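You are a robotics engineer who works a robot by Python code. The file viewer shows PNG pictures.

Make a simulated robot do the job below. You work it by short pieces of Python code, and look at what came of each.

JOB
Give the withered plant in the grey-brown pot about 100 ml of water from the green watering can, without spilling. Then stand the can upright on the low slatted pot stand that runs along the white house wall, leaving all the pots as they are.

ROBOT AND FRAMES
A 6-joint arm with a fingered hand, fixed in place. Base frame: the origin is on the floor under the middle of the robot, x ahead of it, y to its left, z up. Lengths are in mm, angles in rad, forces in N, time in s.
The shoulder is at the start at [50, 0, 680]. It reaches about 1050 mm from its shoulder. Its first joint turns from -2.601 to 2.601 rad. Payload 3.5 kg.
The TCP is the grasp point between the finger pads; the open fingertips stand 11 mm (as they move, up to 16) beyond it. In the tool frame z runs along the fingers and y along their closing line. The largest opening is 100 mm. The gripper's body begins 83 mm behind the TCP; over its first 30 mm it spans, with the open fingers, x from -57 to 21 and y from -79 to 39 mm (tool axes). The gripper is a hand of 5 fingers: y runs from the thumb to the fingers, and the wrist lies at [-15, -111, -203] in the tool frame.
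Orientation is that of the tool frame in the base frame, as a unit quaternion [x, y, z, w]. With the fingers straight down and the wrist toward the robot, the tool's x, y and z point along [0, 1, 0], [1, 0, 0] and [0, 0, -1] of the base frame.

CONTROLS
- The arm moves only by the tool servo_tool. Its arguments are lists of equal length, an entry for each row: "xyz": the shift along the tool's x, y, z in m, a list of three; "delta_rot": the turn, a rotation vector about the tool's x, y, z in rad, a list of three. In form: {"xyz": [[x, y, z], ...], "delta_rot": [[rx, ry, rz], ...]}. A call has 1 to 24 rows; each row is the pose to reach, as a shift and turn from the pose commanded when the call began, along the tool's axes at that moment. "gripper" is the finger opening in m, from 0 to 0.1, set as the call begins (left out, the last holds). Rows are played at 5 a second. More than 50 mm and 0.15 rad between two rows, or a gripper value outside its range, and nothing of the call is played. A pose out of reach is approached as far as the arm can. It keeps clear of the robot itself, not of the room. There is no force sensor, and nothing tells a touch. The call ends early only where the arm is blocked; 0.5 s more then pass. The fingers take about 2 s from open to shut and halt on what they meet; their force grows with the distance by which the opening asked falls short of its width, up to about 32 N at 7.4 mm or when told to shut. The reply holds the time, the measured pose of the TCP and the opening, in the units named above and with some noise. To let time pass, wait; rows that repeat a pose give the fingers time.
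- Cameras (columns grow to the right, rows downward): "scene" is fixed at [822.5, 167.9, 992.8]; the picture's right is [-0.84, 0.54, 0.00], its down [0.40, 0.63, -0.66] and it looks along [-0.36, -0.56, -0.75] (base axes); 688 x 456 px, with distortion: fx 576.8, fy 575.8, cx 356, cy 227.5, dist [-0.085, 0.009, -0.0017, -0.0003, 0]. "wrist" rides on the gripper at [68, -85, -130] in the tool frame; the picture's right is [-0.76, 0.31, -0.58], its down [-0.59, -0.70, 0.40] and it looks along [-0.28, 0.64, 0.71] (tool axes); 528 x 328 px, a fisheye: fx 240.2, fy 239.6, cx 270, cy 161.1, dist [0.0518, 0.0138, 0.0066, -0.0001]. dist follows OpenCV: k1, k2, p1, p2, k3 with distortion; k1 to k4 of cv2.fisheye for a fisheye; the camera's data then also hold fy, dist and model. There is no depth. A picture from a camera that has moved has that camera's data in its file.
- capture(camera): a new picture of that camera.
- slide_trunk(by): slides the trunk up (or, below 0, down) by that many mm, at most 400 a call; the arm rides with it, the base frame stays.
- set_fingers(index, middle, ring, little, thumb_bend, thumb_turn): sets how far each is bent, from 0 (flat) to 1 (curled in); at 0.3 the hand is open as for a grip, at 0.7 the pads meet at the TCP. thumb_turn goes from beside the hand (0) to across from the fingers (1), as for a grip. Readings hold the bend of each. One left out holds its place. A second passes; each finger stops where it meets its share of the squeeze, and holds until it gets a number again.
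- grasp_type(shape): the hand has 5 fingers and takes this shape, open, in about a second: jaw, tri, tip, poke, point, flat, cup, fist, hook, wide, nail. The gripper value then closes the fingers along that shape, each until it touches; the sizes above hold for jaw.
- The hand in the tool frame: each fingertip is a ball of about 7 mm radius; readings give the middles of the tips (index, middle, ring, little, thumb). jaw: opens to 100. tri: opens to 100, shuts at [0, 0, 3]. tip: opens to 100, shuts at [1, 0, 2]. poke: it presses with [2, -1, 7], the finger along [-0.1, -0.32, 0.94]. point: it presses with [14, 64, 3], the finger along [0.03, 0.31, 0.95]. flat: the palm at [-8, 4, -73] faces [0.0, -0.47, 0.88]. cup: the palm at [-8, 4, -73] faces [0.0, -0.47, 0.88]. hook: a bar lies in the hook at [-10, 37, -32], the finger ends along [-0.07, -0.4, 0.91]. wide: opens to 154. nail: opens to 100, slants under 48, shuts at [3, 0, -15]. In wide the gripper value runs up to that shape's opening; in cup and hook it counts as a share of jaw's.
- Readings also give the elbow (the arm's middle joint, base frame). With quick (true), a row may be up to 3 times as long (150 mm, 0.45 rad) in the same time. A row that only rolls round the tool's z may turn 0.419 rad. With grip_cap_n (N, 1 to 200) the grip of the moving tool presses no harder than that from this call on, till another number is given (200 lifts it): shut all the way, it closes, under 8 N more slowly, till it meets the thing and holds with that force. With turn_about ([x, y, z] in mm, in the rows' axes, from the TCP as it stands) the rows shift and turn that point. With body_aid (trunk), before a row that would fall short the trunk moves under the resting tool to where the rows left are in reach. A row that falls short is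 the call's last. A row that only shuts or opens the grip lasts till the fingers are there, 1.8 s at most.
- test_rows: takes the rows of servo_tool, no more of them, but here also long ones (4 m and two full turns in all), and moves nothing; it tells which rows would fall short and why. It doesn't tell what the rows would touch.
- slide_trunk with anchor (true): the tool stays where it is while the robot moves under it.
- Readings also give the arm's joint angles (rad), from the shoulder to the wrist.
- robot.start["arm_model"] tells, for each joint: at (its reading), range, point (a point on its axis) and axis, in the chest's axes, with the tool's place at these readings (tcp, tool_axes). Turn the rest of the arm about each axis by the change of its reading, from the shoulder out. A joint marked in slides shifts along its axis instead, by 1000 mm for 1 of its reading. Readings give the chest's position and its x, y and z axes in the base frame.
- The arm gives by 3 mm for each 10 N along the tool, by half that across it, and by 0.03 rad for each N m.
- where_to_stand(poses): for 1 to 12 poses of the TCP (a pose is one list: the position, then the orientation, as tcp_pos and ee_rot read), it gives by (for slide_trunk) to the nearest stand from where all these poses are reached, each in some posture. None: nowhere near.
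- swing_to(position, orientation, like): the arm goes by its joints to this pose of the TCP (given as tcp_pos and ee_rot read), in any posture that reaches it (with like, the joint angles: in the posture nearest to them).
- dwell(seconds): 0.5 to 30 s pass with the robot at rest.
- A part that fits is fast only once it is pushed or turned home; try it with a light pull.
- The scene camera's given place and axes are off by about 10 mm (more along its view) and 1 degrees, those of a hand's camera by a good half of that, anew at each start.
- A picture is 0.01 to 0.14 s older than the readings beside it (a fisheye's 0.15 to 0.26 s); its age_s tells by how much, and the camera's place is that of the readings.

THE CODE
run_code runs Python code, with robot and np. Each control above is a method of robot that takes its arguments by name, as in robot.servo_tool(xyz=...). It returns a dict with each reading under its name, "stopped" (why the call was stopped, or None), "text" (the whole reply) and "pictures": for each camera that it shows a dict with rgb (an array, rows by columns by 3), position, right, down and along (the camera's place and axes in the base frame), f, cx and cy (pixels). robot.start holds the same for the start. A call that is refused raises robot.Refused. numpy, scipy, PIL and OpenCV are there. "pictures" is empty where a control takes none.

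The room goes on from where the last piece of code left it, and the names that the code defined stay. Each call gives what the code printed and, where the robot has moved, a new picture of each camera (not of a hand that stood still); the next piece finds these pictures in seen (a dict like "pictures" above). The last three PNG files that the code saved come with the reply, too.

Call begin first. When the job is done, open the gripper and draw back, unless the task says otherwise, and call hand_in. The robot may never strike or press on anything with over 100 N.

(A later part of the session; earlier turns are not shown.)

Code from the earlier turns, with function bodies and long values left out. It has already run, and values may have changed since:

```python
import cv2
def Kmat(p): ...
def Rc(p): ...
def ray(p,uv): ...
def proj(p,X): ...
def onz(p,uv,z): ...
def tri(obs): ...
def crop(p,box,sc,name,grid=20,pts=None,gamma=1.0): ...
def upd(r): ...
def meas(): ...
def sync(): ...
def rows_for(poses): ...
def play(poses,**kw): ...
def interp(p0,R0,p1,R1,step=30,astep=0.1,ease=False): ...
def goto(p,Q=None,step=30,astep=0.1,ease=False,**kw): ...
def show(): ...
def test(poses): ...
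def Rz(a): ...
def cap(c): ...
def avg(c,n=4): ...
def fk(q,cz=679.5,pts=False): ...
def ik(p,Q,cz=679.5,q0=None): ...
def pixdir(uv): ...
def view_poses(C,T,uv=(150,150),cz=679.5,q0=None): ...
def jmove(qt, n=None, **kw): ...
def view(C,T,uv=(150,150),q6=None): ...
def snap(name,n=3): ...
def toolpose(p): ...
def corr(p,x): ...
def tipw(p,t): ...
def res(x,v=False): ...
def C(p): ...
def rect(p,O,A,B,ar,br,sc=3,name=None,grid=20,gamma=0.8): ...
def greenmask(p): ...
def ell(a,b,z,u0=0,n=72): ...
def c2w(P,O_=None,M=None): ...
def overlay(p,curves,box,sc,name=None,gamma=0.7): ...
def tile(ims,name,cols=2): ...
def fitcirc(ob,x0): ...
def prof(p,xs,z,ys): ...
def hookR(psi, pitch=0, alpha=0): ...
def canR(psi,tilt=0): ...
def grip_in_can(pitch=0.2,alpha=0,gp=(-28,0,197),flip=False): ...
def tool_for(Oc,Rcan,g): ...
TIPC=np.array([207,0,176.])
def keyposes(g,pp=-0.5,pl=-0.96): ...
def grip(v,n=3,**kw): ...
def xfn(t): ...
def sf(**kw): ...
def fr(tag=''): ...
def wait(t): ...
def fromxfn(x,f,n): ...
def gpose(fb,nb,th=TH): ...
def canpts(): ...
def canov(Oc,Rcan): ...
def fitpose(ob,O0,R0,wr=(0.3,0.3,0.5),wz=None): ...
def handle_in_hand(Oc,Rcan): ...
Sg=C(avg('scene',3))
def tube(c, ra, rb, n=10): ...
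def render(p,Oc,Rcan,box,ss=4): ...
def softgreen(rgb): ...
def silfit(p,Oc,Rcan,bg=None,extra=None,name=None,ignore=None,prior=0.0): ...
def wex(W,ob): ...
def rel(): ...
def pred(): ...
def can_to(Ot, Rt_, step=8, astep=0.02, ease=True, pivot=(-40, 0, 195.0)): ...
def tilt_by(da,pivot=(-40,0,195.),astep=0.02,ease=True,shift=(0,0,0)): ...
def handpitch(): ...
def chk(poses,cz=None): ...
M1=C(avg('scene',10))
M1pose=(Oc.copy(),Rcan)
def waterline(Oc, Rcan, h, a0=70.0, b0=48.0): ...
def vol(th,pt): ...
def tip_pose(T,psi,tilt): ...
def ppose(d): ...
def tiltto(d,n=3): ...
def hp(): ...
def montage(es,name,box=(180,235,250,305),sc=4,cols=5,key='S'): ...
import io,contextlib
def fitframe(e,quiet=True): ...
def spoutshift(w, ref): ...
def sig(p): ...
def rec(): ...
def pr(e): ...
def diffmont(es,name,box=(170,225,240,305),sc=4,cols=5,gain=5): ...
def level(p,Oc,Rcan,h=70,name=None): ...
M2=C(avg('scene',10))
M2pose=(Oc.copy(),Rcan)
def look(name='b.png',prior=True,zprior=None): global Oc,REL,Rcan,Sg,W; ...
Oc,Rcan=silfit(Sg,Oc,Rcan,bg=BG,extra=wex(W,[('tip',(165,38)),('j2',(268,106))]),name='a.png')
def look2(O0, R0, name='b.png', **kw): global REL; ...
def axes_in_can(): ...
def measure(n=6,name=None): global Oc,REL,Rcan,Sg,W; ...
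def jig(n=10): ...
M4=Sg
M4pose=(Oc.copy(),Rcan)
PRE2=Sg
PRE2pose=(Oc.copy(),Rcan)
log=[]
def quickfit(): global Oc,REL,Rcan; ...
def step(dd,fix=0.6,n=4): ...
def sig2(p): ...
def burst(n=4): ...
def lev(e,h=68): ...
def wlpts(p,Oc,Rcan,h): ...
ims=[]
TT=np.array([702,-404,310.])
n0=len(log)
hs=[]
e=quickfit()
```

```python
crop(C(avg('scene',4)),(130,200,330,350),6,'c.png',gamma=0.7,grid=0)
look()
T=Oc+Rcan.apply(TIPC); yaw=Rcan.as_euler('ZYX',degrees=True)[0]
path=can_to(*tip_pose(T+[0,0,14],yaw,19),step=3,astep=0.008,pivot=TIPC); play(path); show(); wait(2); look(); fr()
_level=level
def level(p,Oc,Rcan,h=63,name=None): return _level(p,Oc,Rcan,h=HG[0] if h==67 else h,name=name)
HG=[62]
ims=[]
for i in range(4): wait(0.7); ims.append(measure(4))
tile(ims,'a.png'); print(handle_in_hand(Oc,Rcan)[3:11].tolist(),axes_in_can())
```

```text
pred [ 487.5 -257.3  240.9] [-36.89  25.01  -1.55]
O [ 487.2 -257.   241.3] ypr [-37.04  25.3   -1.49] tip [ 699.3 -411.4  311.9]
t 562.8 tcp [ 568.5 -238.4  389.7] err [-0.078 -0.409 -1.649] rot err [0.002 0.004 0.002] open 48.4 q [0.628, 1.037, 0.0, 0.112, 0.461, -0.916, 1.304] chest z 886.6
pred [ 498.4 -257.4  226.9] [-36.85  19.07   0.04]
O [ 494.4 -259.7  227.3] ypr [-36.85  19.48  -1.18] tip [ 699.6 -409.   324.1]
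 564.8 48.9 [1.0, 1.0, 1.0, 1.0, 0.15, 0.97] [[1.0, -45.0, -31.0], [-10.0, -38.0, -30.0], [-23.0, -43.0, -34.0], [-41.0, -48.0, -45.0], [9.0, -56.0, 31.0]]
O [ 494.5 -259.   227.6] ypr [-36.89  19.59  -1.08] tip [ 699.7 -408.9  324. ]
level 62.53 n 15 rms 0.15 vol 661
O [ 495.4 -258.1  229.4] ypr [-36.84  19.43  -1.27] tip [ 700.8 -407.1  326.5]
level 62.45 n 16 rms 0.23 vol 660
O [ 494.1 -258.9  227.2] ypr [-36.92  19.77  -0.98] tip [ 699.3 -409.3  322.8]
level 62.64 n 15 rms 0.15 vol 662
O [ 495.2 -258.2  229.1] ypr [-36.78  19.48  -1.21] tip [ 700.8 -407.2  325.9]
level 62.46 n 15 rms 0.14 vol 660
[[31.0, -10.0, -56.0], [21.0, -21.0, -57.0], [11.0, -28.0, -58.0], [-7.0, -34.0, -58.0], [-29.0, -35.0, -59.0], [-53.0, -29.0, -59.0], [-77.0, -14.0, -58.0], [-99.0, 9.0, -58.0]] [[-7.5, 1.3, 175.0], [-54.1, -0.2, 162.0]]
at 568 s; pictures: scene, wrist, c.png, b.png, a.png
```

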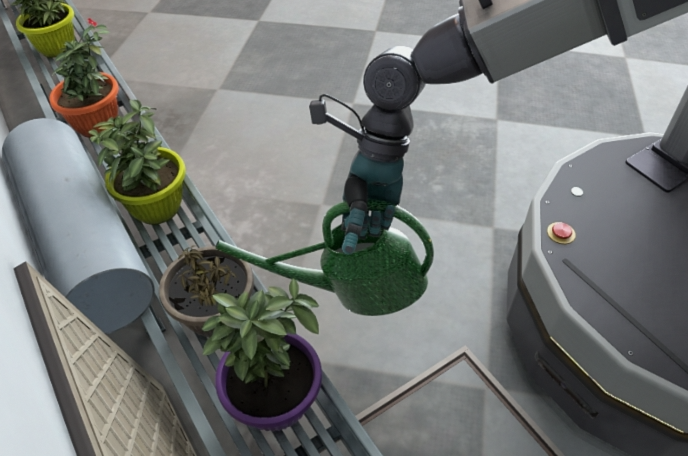

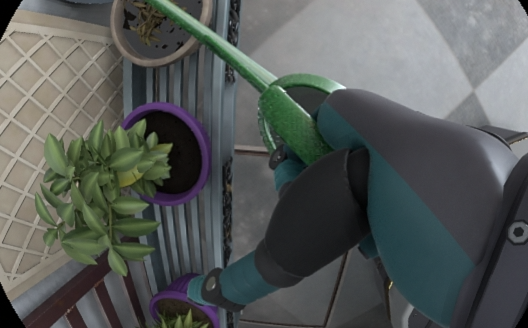

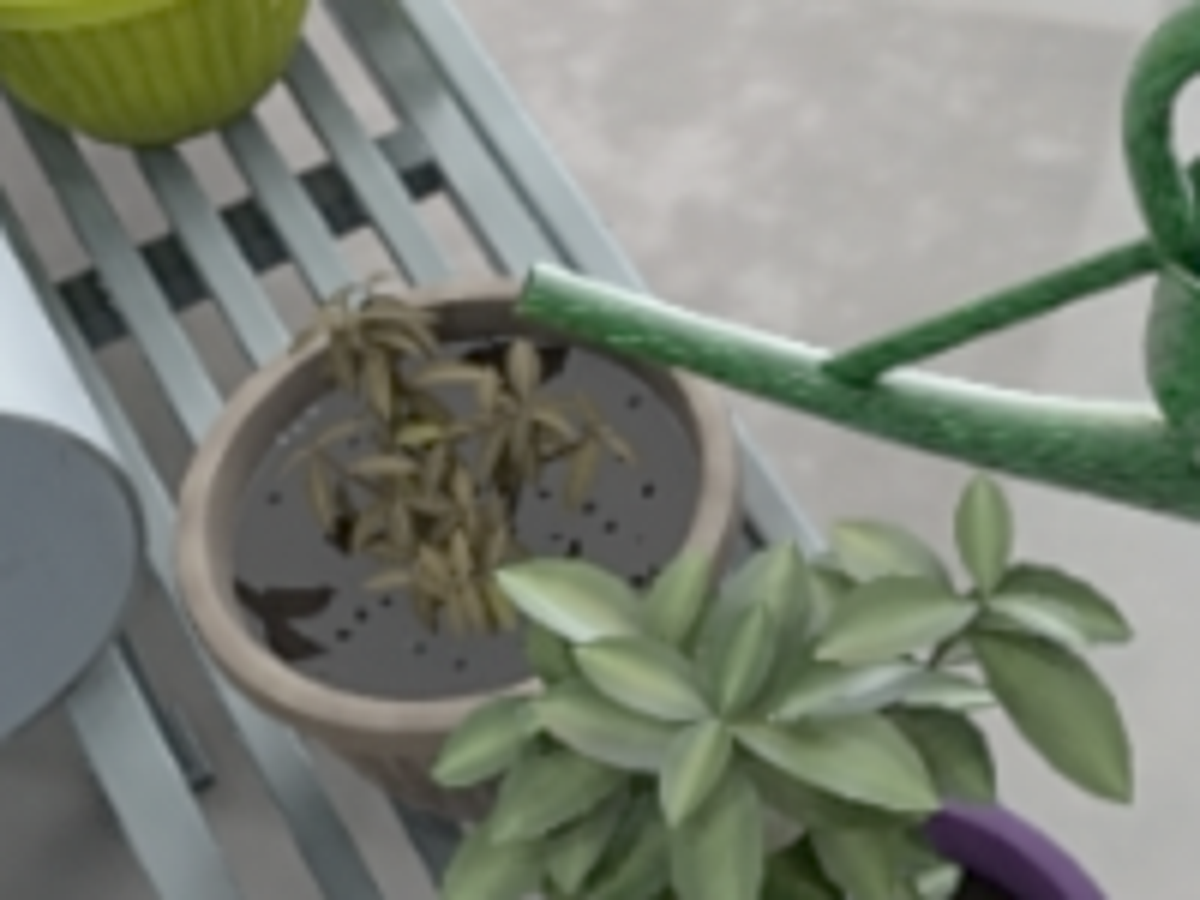

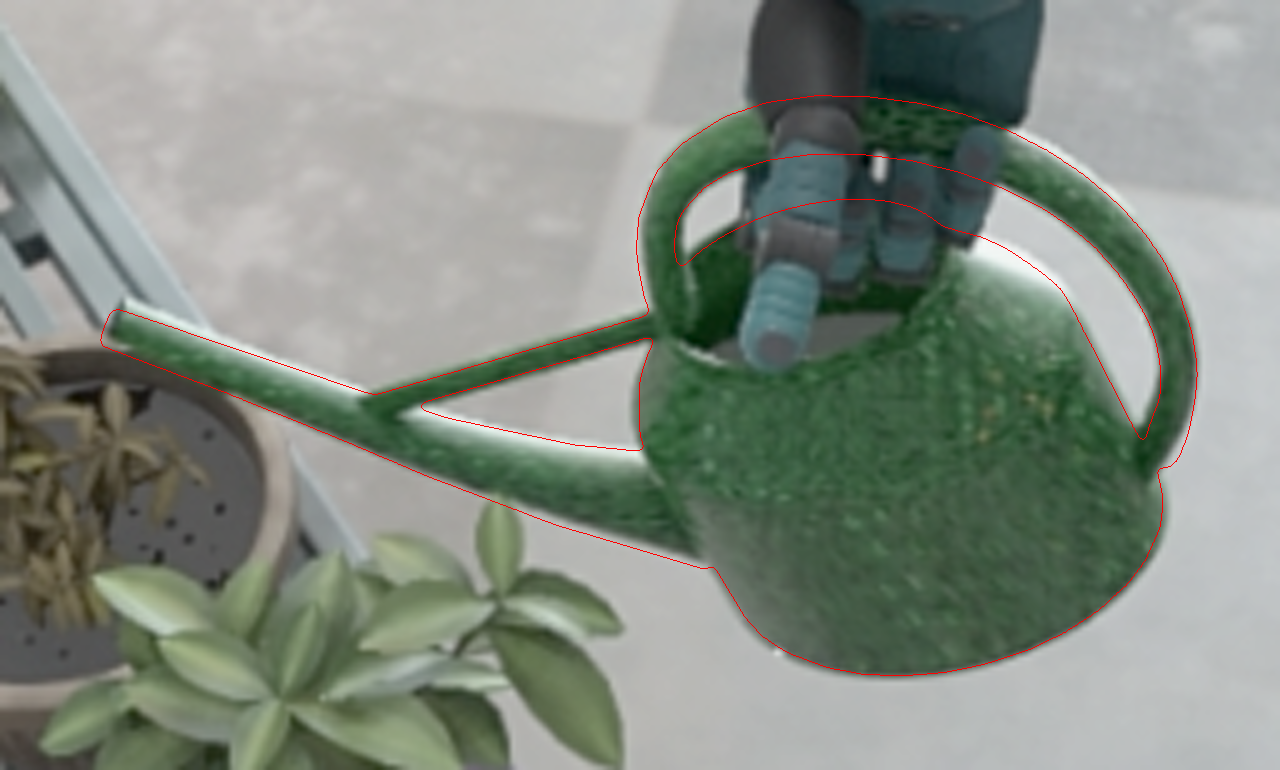

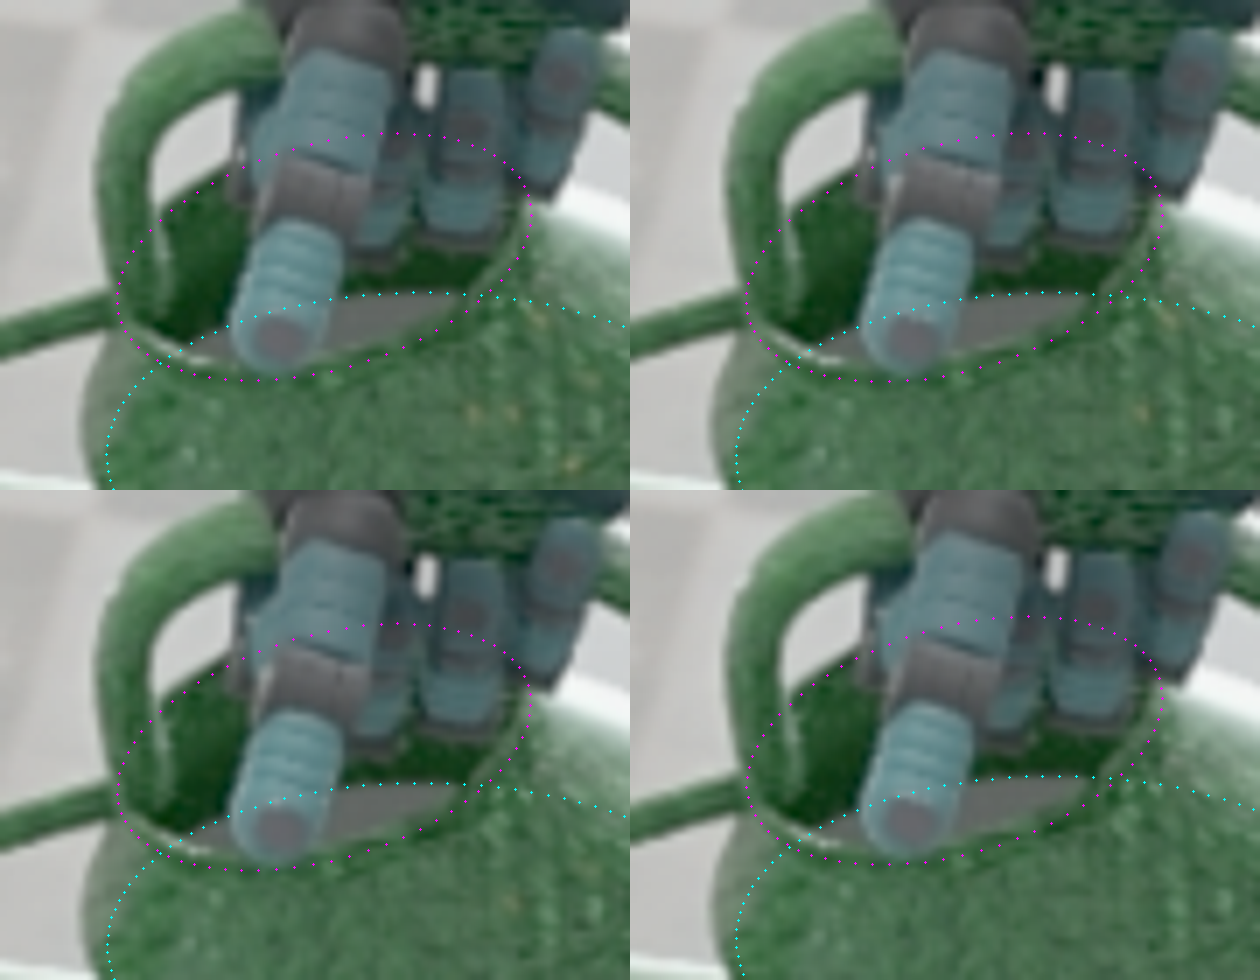

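```python
path=can_to(*tip_pose([625,-420,345],-45,17),step=8,astep=0.025); play(path)
path=can_to(M4pose[0],canR(np.radians(-54),np.radians(18.4)),step=6,astep=0.02); print(chk(path)); play(path); wait(3); look()
ims=[]
for i in range(3): wait(0.7); ims.append(measure(5))
M5=Sg; M5pose=(Oc.copy(),Rcan); ims.append(_level(M4,*M4pose)); tile(ims,'a.png')
```

```text
([0.67, 0.98, 0.0, 0.05, 0.51, -0.78, 1.34], np.float64(0.0))
    ([0.66, 0.97, 0.0, 0.05, 0.51, -0.77, 1.35], np.float64(0.0))
    ([0.66, 0.96, 0.0, 0.05, 0.51, -0.75, 1.37], np.float64(0.0))
    ([0.65, 0.94, 0.0, 0.05, 0.52, -0.73, 1.4], np.float64(0.0))
    ([0.64, 0.92, 0.0, 0.05, 0.52, -0.7, 1.43], np.float64(0.0))
    ([0.64, 0.9, 0.0, 0.05, 0.52, -0.68, 1.45], np.float64(0.0))
    ([0.63, 0.89, 0.0, 0.05, 0.52, -0.66, 1.47], np.float64(0.0))
    ([0.63, 0.88, 0.0, 0.05, 0.52, -0.65, 1.49], np.float64(0.0))
    ([0.63, 0.88, 0.0, 0.05, 0.52, -0.65, 1.49], np.float64(0.0))
0.0
pred [ 434.4 -215.6  188.6] [-54.13  18.29  -0.08]
O [ 428.6 -219.4  185.8] ypr [-54.    18.56  -1.24] tip [ 580.  -421.2  286.7]
O [ 430.  -218.2  187.7] ypr [-54.07  18.48  -1.18] tip [ 580.9 -420.2  288.9]
level 62.75 n 18 rms 0.16 vol 663
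O [ 429.8 -218.6  187.2] ypr [-53.96  18.39  -1.22] tip [ 581.1 -420.1  288.9]
level 62.66 n 18 rms 0.16 vol 662
O [ 430.  -218.3  187.1] ypr [-53.94  18.44  -1.03] tip [ 580.9 -420.2  288.5]
level 62.76 n 18 rms 0.13 vol 663
level 69.95 n 36 rms 0.13 vol 736
at 579 s; pictures: scene, wrist, b.png, a.png
```

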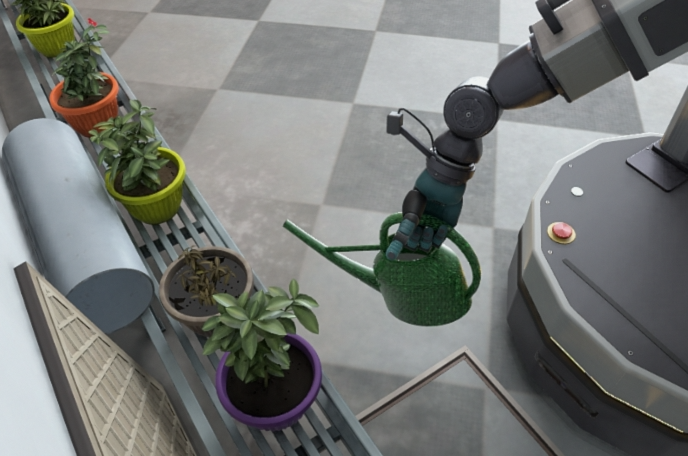

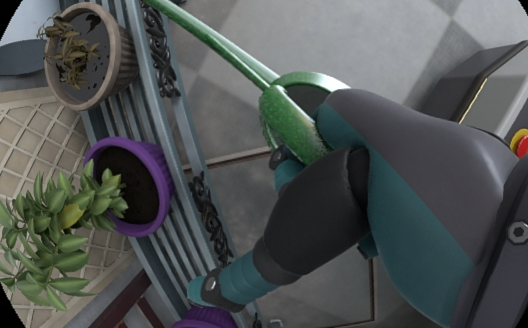

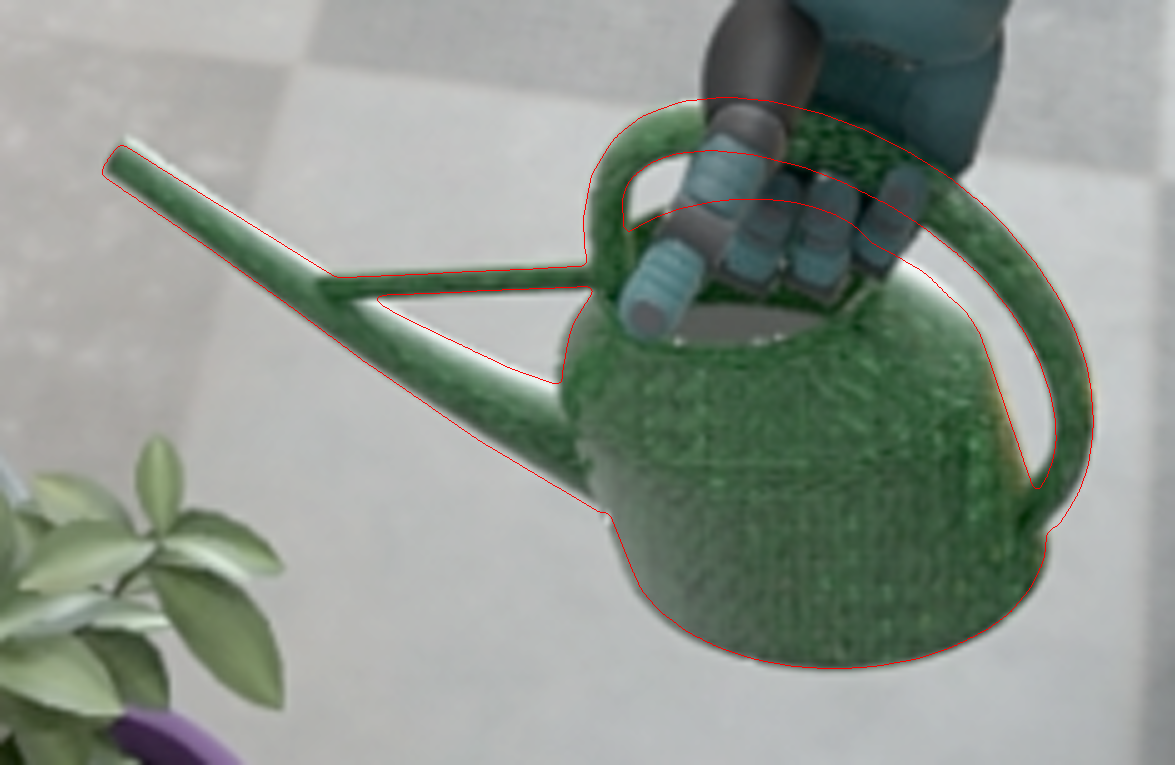

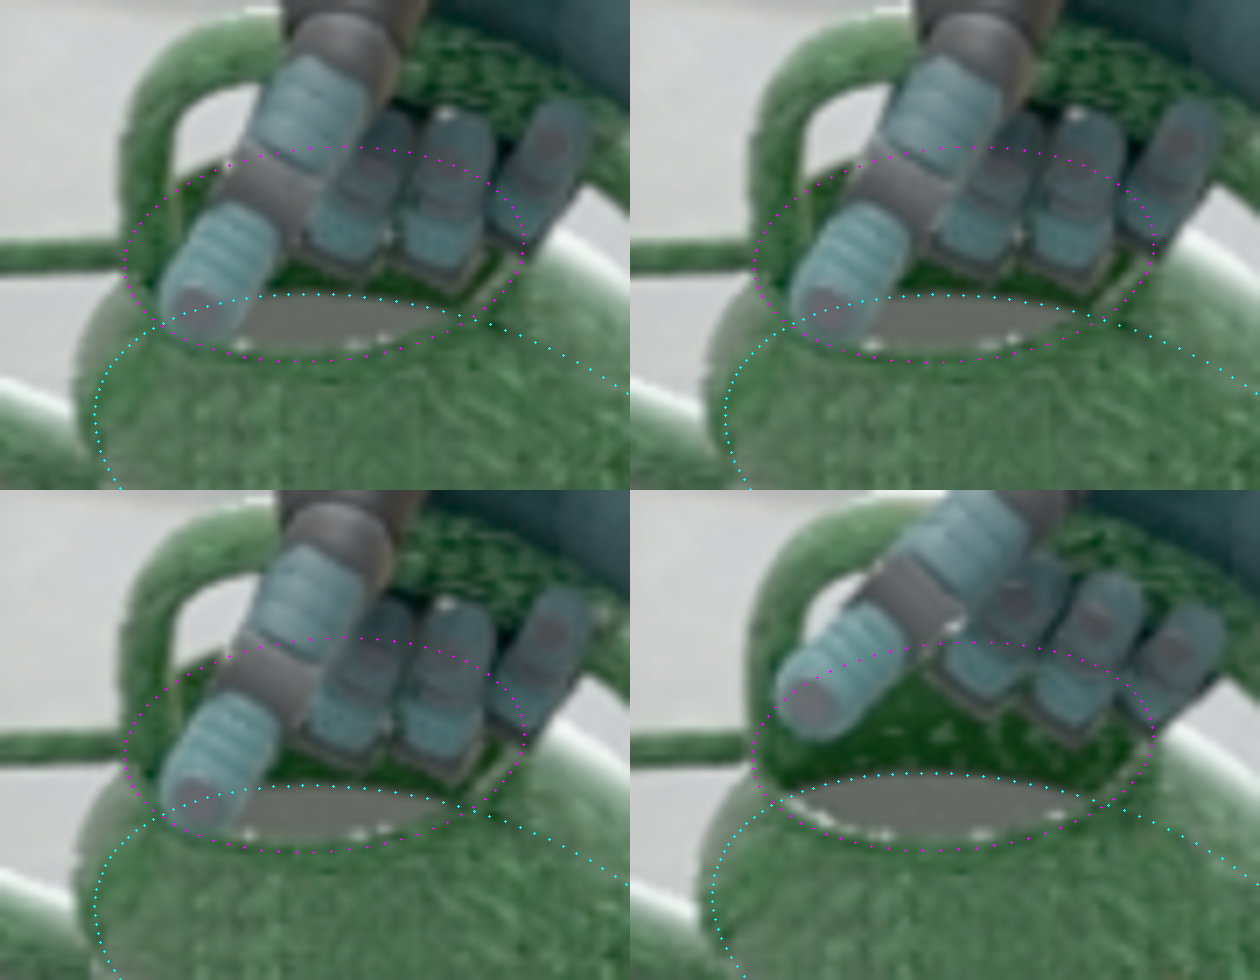

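```python
path=can_to(*tip_pose([625,-420,345],-45,18),step=8,astep=0.025); play(path)
path=can_to(*tip_pose([702,-401,325],-32,19),step=6,astep=0.02,pivot=TIPC); play(path); wait(1); look()
PAX=Rz(np.radians(-32)).apply([0,1,0]); TT=np.array([703,-400,309.])
path=can_to(*tip_pose(TT,-32,24.5),step=3,astep=0.008,pivot=TIPC); play(path); wait(2); look(); fr()
ims=[]
for i in range(3): wait(0.7); ims.append(measure(5))
PRE=Sg; PRE3=Sg; PRE3pose=(Oc.copy(),Rcan); tile(ims,'a.png'); print(proj(Sg,Oc+Rcan.apply(TIPC)))
```

```text
pred [ 487.3 -268.4  225.4] [-31.88  19.04   0.06]
O [ 484.9 -271.5  224.9] ypr [-31.4   18.96  -1.26] tip [ 702.8 -400.   324. ]
pred [ 482.9 -259.5  234.4] [-32.07  24.4    0.28]
O [ 481.8 -266.7  233.9] ypr [-32.65  23.76  -1.65] tip [ 703.7 -402.9  311.6]
 594.8 48.8 [1.0, 1.0, 1.0, 1.0, 0.12, 0.96] [[2.0, -45.0, -32.0], [-10.0, -38.0, -30.0], [-23.0, -43.0, -34.0], [-41.0, -47.0, -45.0], [9.0, -56.0, 31.0]]
O [ 482.8 -265.4  235.9] ypr [-32.64  23.72  -1.77] tip [ 704.9 -401.2  313.7]
level 62.96 n 20 rms 0.08 vol 668
O [ 483.4 -264.2  235. ] ypr [-32.43  23.74  -1.  ] tip [ 704.8 -401.2  312.8]
level 62.37 n 18 rms 0.08 vol 662
O [ 482.5 -265.   235.5] ypr [-32.48  23.76  -1.58] tip [ 704.7 -400.8  313.1]
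level 63.23 n 21 rms 0.09 vol 671
[215.219 254.356]
at 597 s; pictures: scene, wrist, b.png, a.png
```

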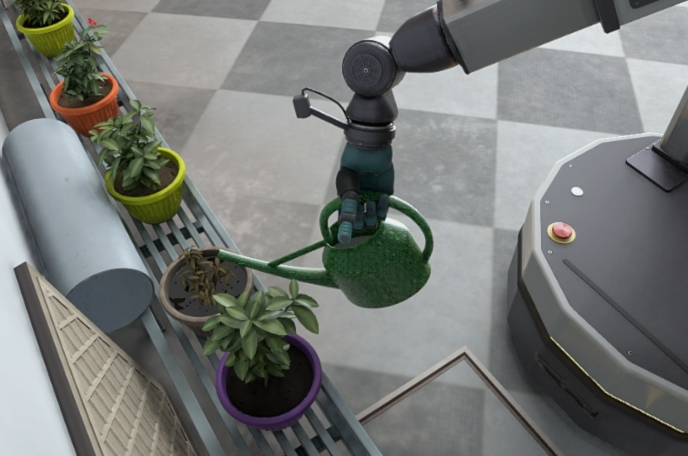

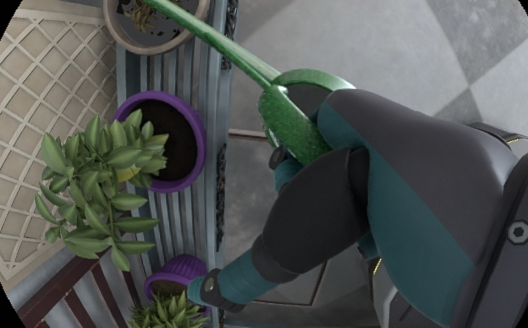

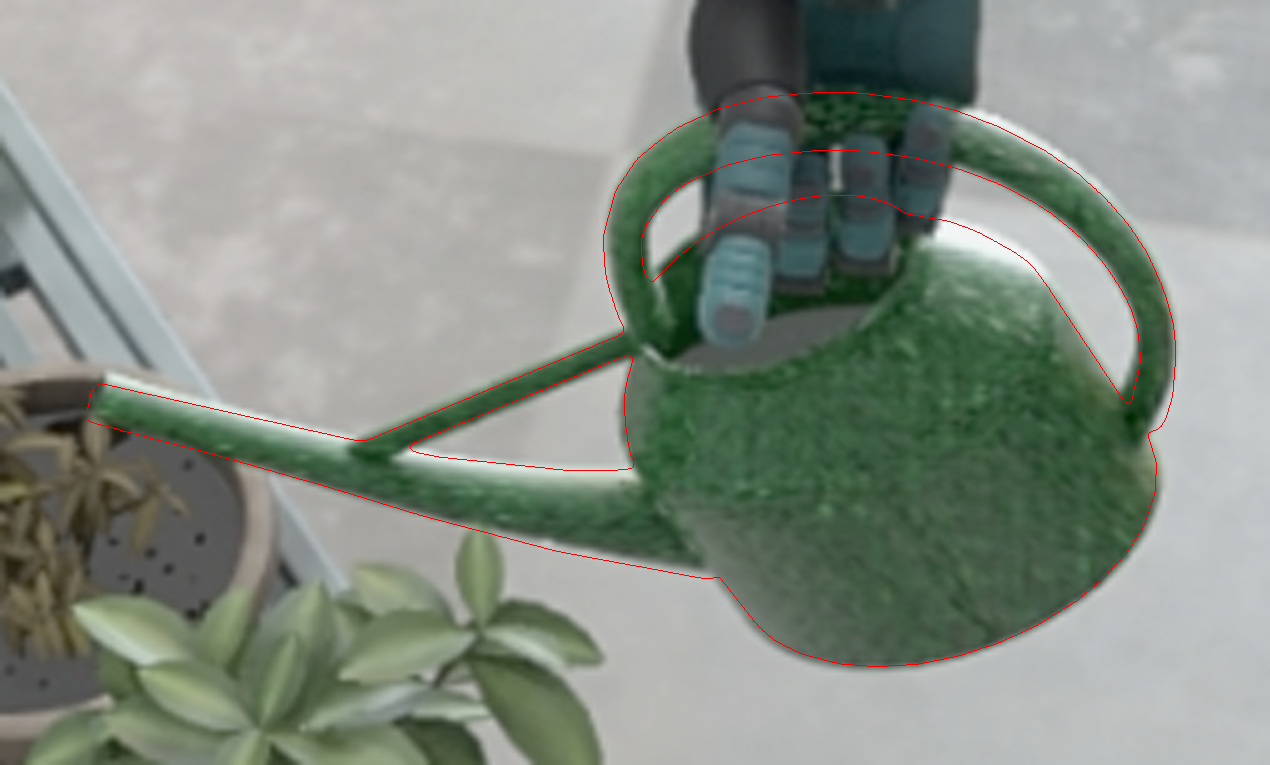

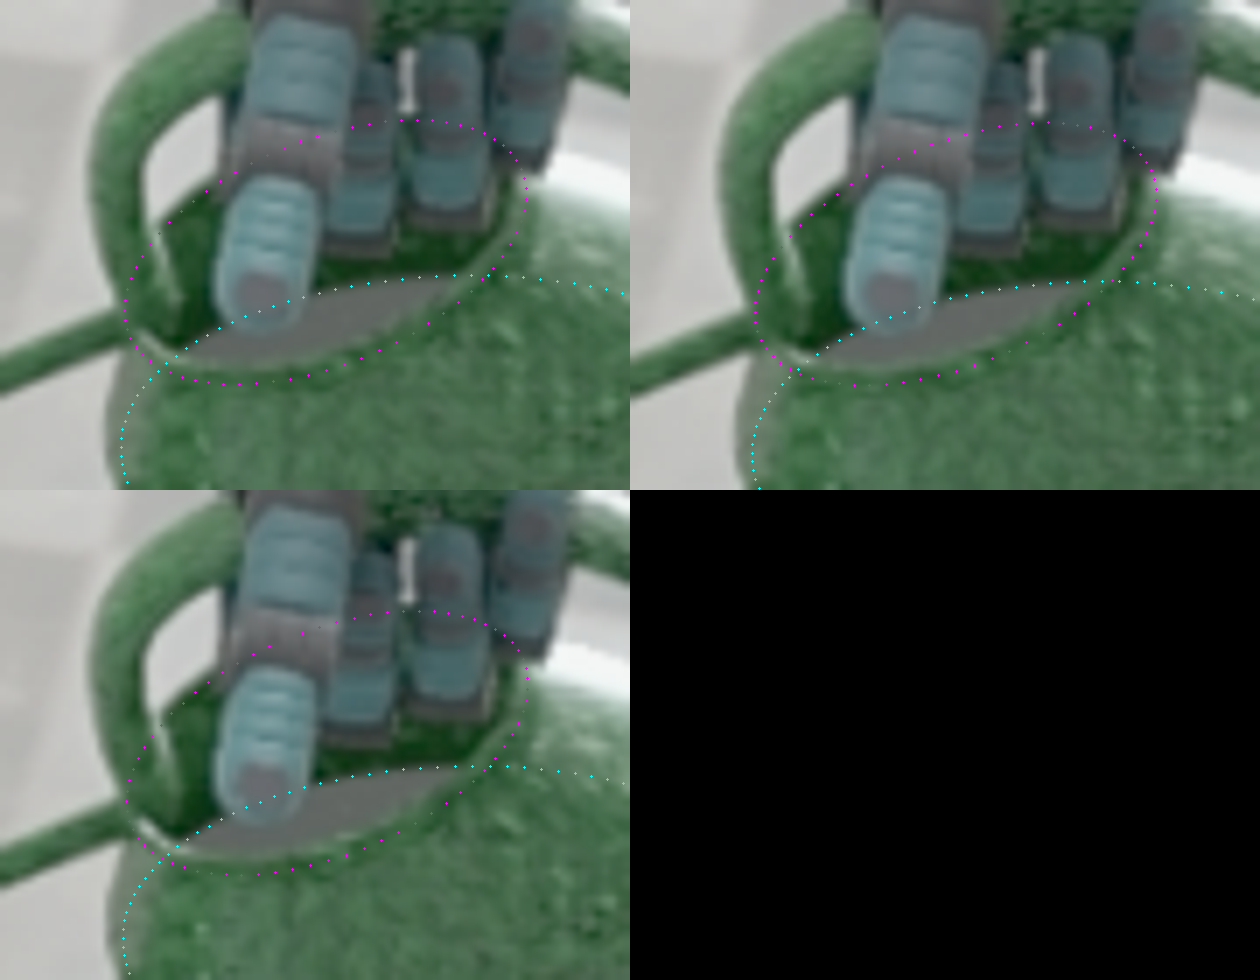

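```python
def sig3(p):
    a=p['rgb'][252:275,196:213].astype(float); b=PRE['rgb'][252:275,196:213].astype(float)
    a*=np.median(PRE['rgb'][150:200,200:300])/np.median(p['rgb'][150:200,200:300])
    return int(((a-b).mean(2)>18).sum())
def pulse(first,maxp,hits,maxh=40.5):
    n0=len(log); cnt=0; back=4.0
    try:
        step(first,fix=0,n=10); wait(0.5); e=quickfit()
        for i in range(16):
            s3=sig3(e['S']); cnt+= (s3>=6)+(s3>=30); print('      flow',s3,cnt)
            if cnt>=hits or np.linalg.norm((e['tip']-TT)[:2])>18 or e['hp']>maxh or e['ypr'][1]>maxp: break
            step(0.5 if s3<20 else 0.05); wait(0.5); e=quickfit()
    finally:
        step(-back,fix=0,n=6); wait(2)
    quickfit(); montage(log[n0:][-18:],'c.png',box=(170,235,240,305),cols=6,sc=3.3)
    ims=[]
    for i in range(4): wait(0.7); ims.append(measure(5))
    tile(ims,'a.png')
pulse(3.2,29.8,4)
```

```text
600.2 hand 33.46 can [-32.94  26.52  -1.35] [ 704. -404.  313.] sig 2 [1.0, 1.0, 1.0, 1.0]
      flow 0 0
601.6 hand 34.07 can [-33.08  27.17  -1.59] [ 703. -402.  310.] sig 58 [1.0, 1.0, 1.0, 1.0]
      flow 55 2
603.4 hand 34.07 can [-33.53  27.31  -1.61] [ 702. -404.  310.] sig 52 [1.0, 1.0, 1.0, 1.0]
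      flow 59 4
607.5 hand 30.37 can [-33.47  23.15  -2.02] [ 702. -403.  311.] sig 24 [1.0, 1.0, 1.0, 1.0]
O [ 483.5 -261.9  231.1] ypr [-33.31  23.44  -0.98] tip [ 702.4 -402.1  310.2]
level 61.38 n 16 rms 0.1 vol 652
O [ 482.9 -263.8  231.8] ypr [-33.4   23.16  -1.84] tip [ 702.7 -401.9  312.1]
level 62.3 n 18 rms 0.14 vol 661
O [ 484.6 -262.3  231.2] ypr [-33.07  22.98  -0.9 ] tip [ 703.4 -401.5  312.4]
level 61.44 n 17 rms 0.15 vol 652
O [ 484.5 -262.   232.1] ypr [-33.26  23.09  -1.19] tip [ 703.4 -401.3  312.8]
level 61.29 n 17 rms 0.12 vol 651
at 611 s; pictures: scene, wrist, c.png, a.png
```

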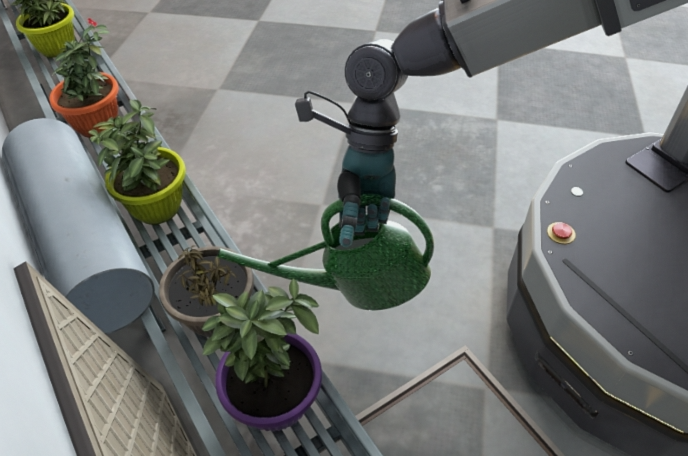

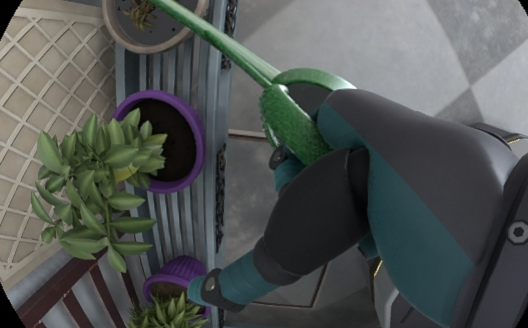

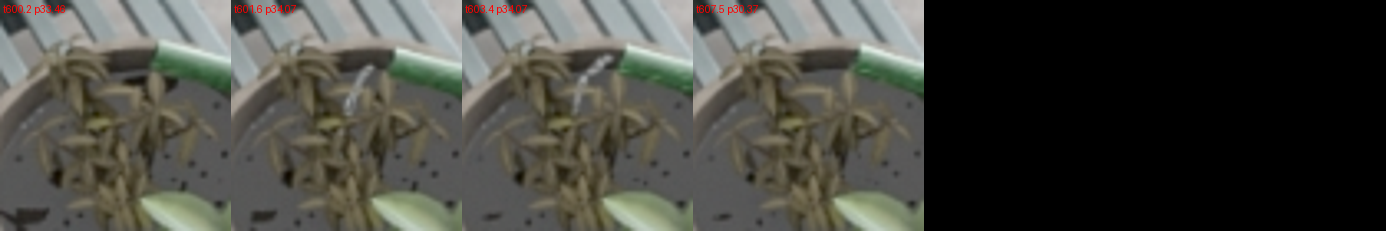

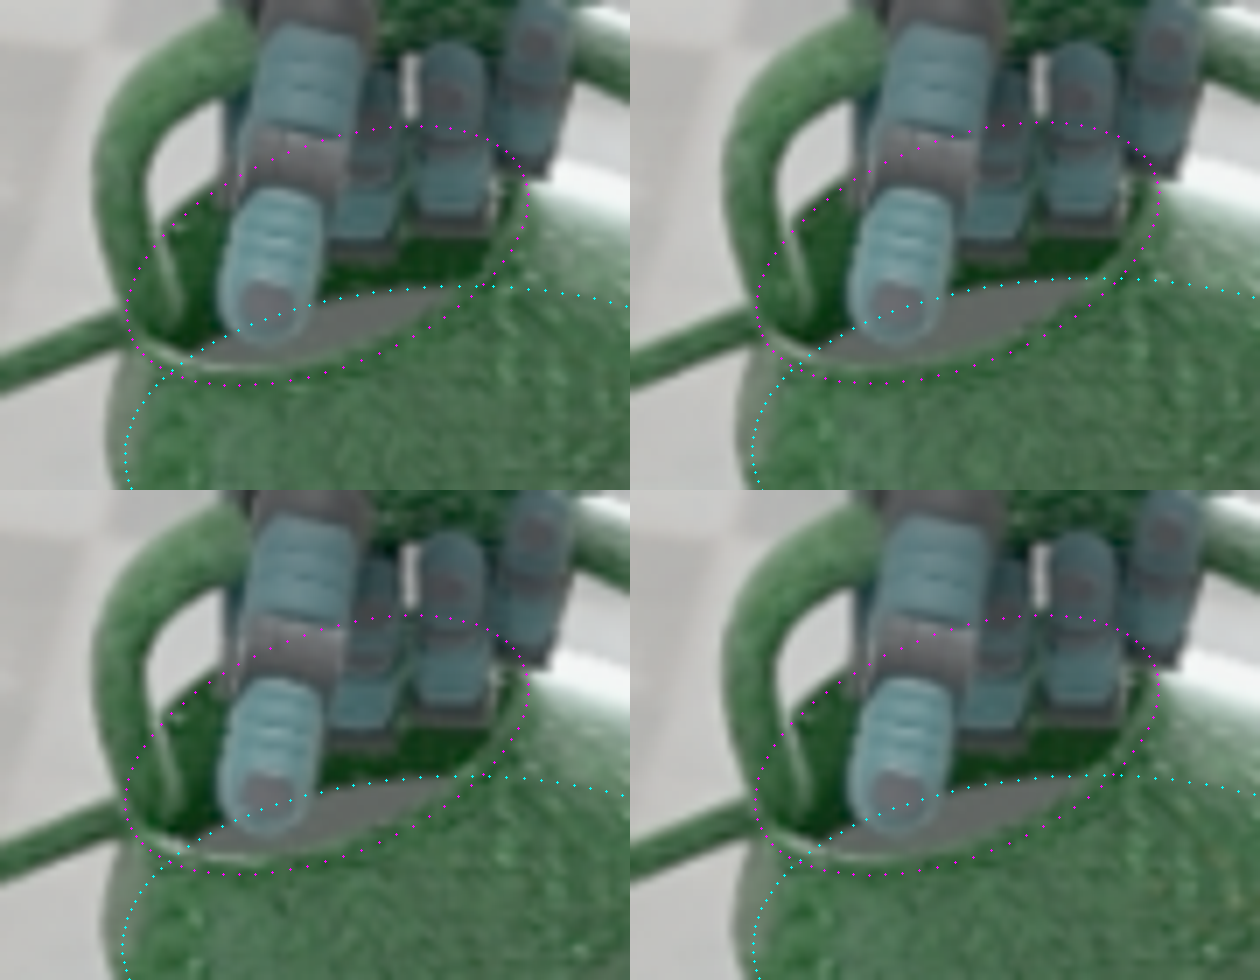

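```python
PRE=Sg
pulse(3.4,29.8,4)
```

```text
614.0 hand 33.45 can [-33.61  26.16  -1.37] [ 702. -404.  311.] sig 31 [1.0, 1.0, 1.0, 1.0]
      flow 37 2
616.1 hand 33.45 can [-33.74  25.73  -1.52] [ 702. -402.  314.] sig 1 [1.0, 1.0, 1.0, 1.0]
      flow 0 2
617.8 hand 34.02 can [-33.9   26.36  -1.3 ] [ 702. -403.  310.] sig 1 [1.0, 1.0, 1.0, 1.0]
      flow 0 2
619.4 hand 34.45 can [-34.12  26.68  -1.62] [ 702. -402.  311.] sig 1 [1.0, 1.0, 1.0, 1.0]
      flow 0 2
621.4 hand 34.96 can [-34.26  26.95  -1.65] [ 702. -402.  312.] sig 2 [1.0, 1.0, 1.0, 1.0]
      flow 0 2
622.9 hand 35.42 can [-34.28  27.18  -1.77] [ 702. -402.  311.] sig 2 [1.0, 1.0, 1.0, 1.0]
      flow 0 2
624.6 hand 35.93 can [-34.67  26.75  -1.54] [ 702. -405.  315.] sig 3 [1.0, 1.0, 1.0, 1.0]
      flow 0 2
626.8 hand 36.32 can [-35.37  27.34  -1.65] [ 701. -404.  311.] sig 20 [1.0, 1.0, 1.0, 1.0]
      flow 12 3
629.5 hand 36.87 can [-35.32  28.37  -1.75] [ 699. -401.  310.] sig 61 [1.0, 1.0, 1.0, 1.0]
      flow 39 5
633.4 hand 33.08 can [-34.92  24.75  -1.59] [ 699. -399.  309.] sig 19 [1.0, 1.0, 1.0, 1.0]
O [ 482.2 -253.   236.7] ypr [-34.98  24.86  -1.52] tip [ 699.4 -399.2  309.3]
level 59.53 n 18 rms 0.15 vol 634
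O [ 482.4 -252.9  237.2] ypr [-34.94  24.78  -1.62] tip [ 699.8 -398.7  310.1]
level 59.44 n 18 rms 0.15 vol 633
O [ 482.7 -252.8  237.2] ypr [-34.86  24.7   -1.56] tip [ 700.1 -398.4  310.6]
level 59.5 n 18 rms 0.14 vol 634
O [ 482.5 -252.9  236.8] ypr [-34.89  24.74  -1.49] tip [ 699.7 -398.8  310. ]
level 59.6 n 18 rms 0.14 vol 635
at 636 s; pictures: scene, wrist, c.png, a.png
```

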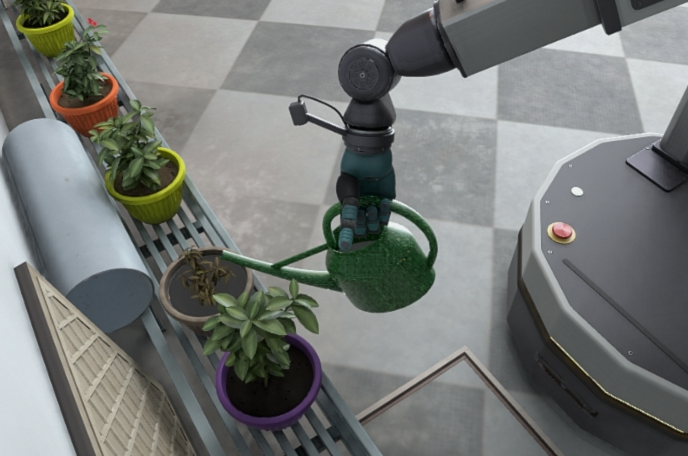

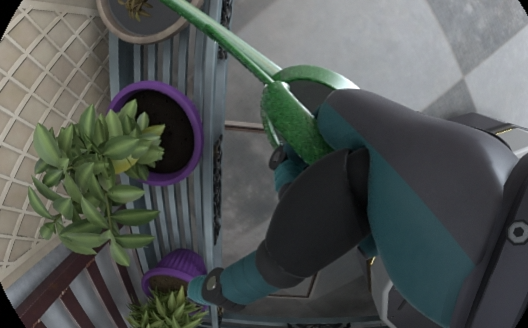

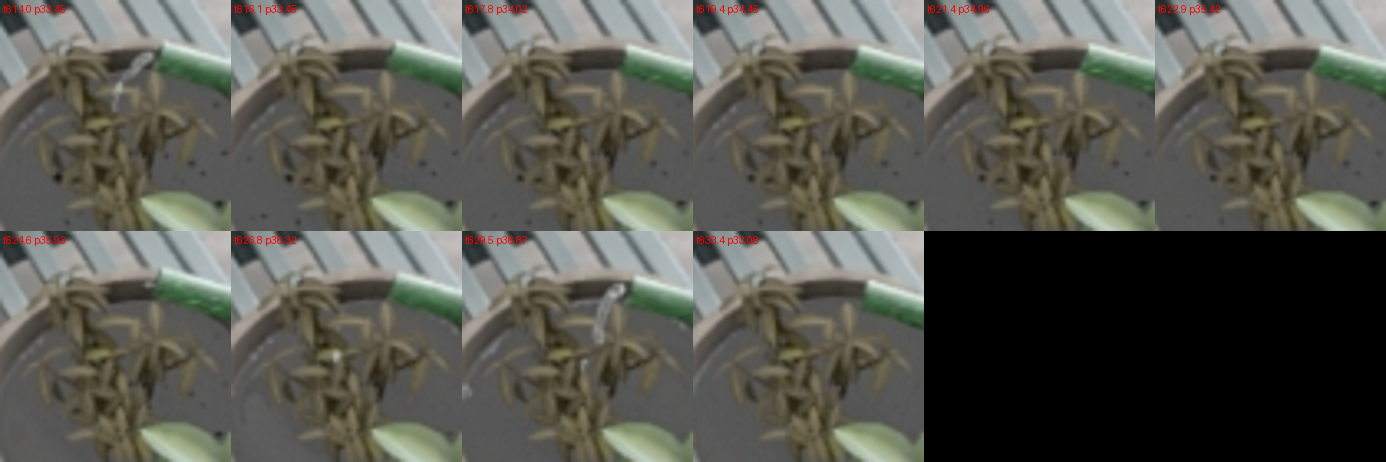

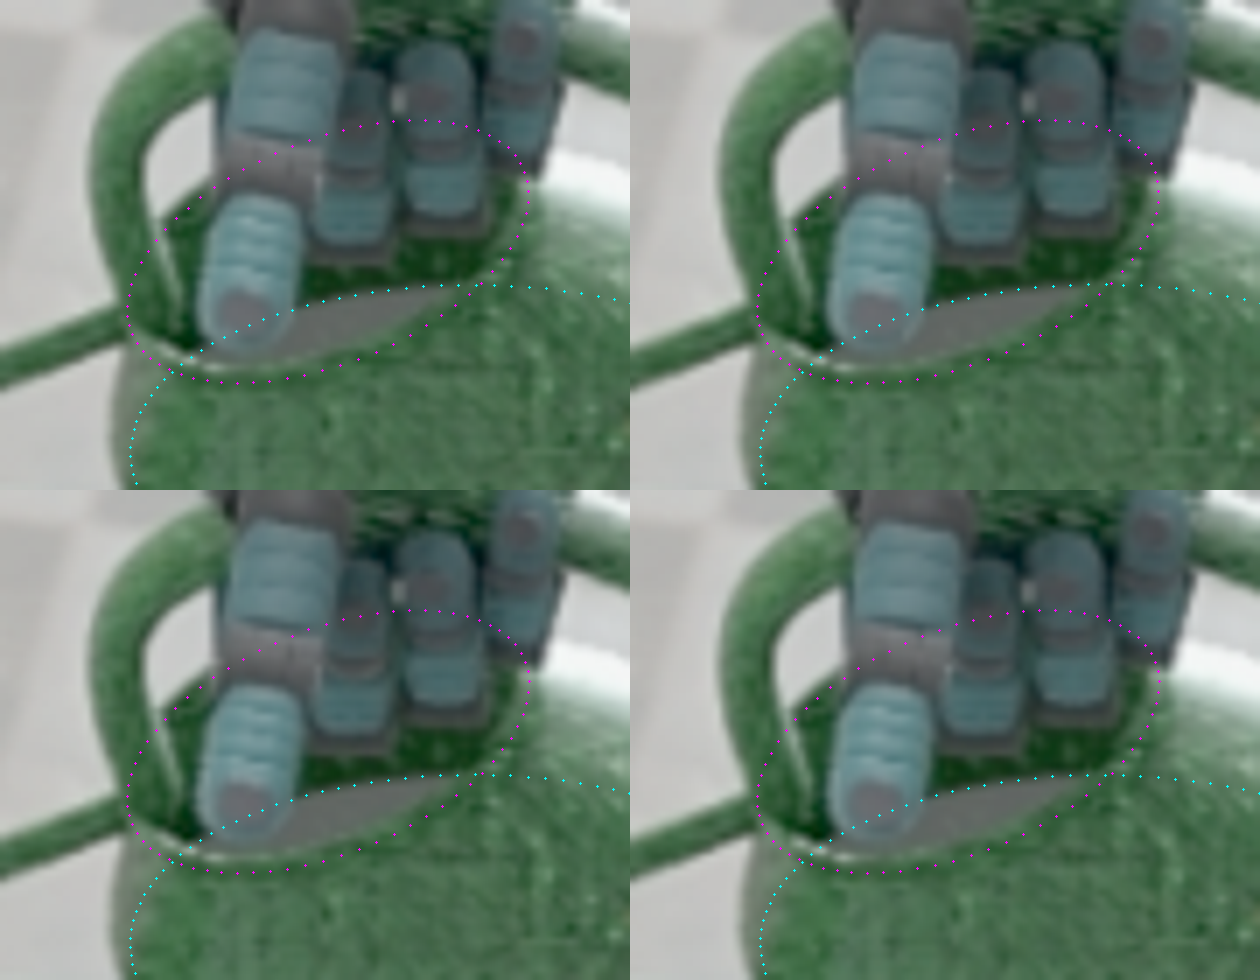

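```python
T=Oc+Rcan.apply(TIPC); yaw=Rcan.as_euler('ZYX',degrees=True)[0]
path=can_to(*tip_pose(T+[0,0,22],yaw,17),step=3,astep=0.01,pivot=TIPC); play(path); wait(2); look()
path=can_to(*tip_pose([625,-420,350],-45,14),step=8,astep=0.025); play(path)
path=can_to(M1pose[0],canR(np.radians(-58),np.radians(10)),step=6,astep=0.02); print(chk(path)); play(path); wait(3); look(); fr()
HG=[60]; ims=[]
for i in range(3): wait(0.7); ims.append(measure(5))
ims.append(_level(M1,*M1pose)); tile(ims,'a.png'); print(axes_in_can())
```

```text
pred [ 494.4 -255.4  225. ] [-34.92  17.24   0.04]
O [ 491.4 -257.   224.6] ypr [-34.4   17.69  -0.88] tip [ 699.8 -396.3  329.4]
    ([0.69, 0.96, 0.0, 0.05, 0.63, -0.77, 1.22], np.float64(0.0))
    ([0.69, 0.95, 0.0, 0.05, 0.64, -0.75, 1.23], np.float64(0.0))
    ([0.68, 0.93, 0.0, 0.05, 0.65, -0.7, 1.25], np.float64(0.0))
    ([0.66, 0.9, 0.0, 0.04, 0.67, -0.64, 1.27], np.float64(0.0))
    ([0.65, 0.87, 0.0, 0.04, 0.69, -0.57, 1.3], np.float64(0.0))
    ([0.64, 0.85, 0.0, 0.04, 0.7, -0.52, 1.32], np.float64(0.0))
    ([0.63, 0.84, 0.0, 0.04, 0.71, -0.49, 1.33], np.float64(0.0))
    ([0.63, 0.84, 0.0, 0.04, 0.71, -0.48, 1.34], np.float64(0.0))
0.0
pred [ 449.  -238.5  188.6] [-58.1   10.05  -0.28]
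O [ 444.3 -237.2  187.2] ypr [-57.93  11.39  -0.54] tip [ 571.9 -437.7  318.9]
 653.6 49.1 [1.0, 1.0, 1.0, 1.0, 0.13, 0.97] [[0.0, -46.0, -32.0], [-10.0, -38.0, -30.0], [-23.0, -43.0, -34.0], [-41.0, -48.0, -45.0], [9.0, -56.0, 31.0]]
O [ 445.4 -235.6  190.4] ypr [-58.11  11.42  -0.95] tip [ 573.5 -436.   321.9]
level 58.72 n 18 rms 0.17 vol 615
O [ 445.2 -236.   189.2] ypr [-58.08  11.4   -0.74] tip [ 572.8 -436.6  320.8]
level 58.78 n 19 rms 0.14 vol 616
O [ 445.2 -235.9  189.1] ypr [-58.15  11.42  -0.71] tip [ 572.5 -436.7  320.6]
level 59.21 n 19 rms 0.13 vol 620
level 70.55 n 30 rms 0.12 vol 736
[[-6.5, 4.5, 176.7], [-53.1, 2.7, 163.7]]
at 656 s; pictures: scene, wrist, b.png, a.png
```

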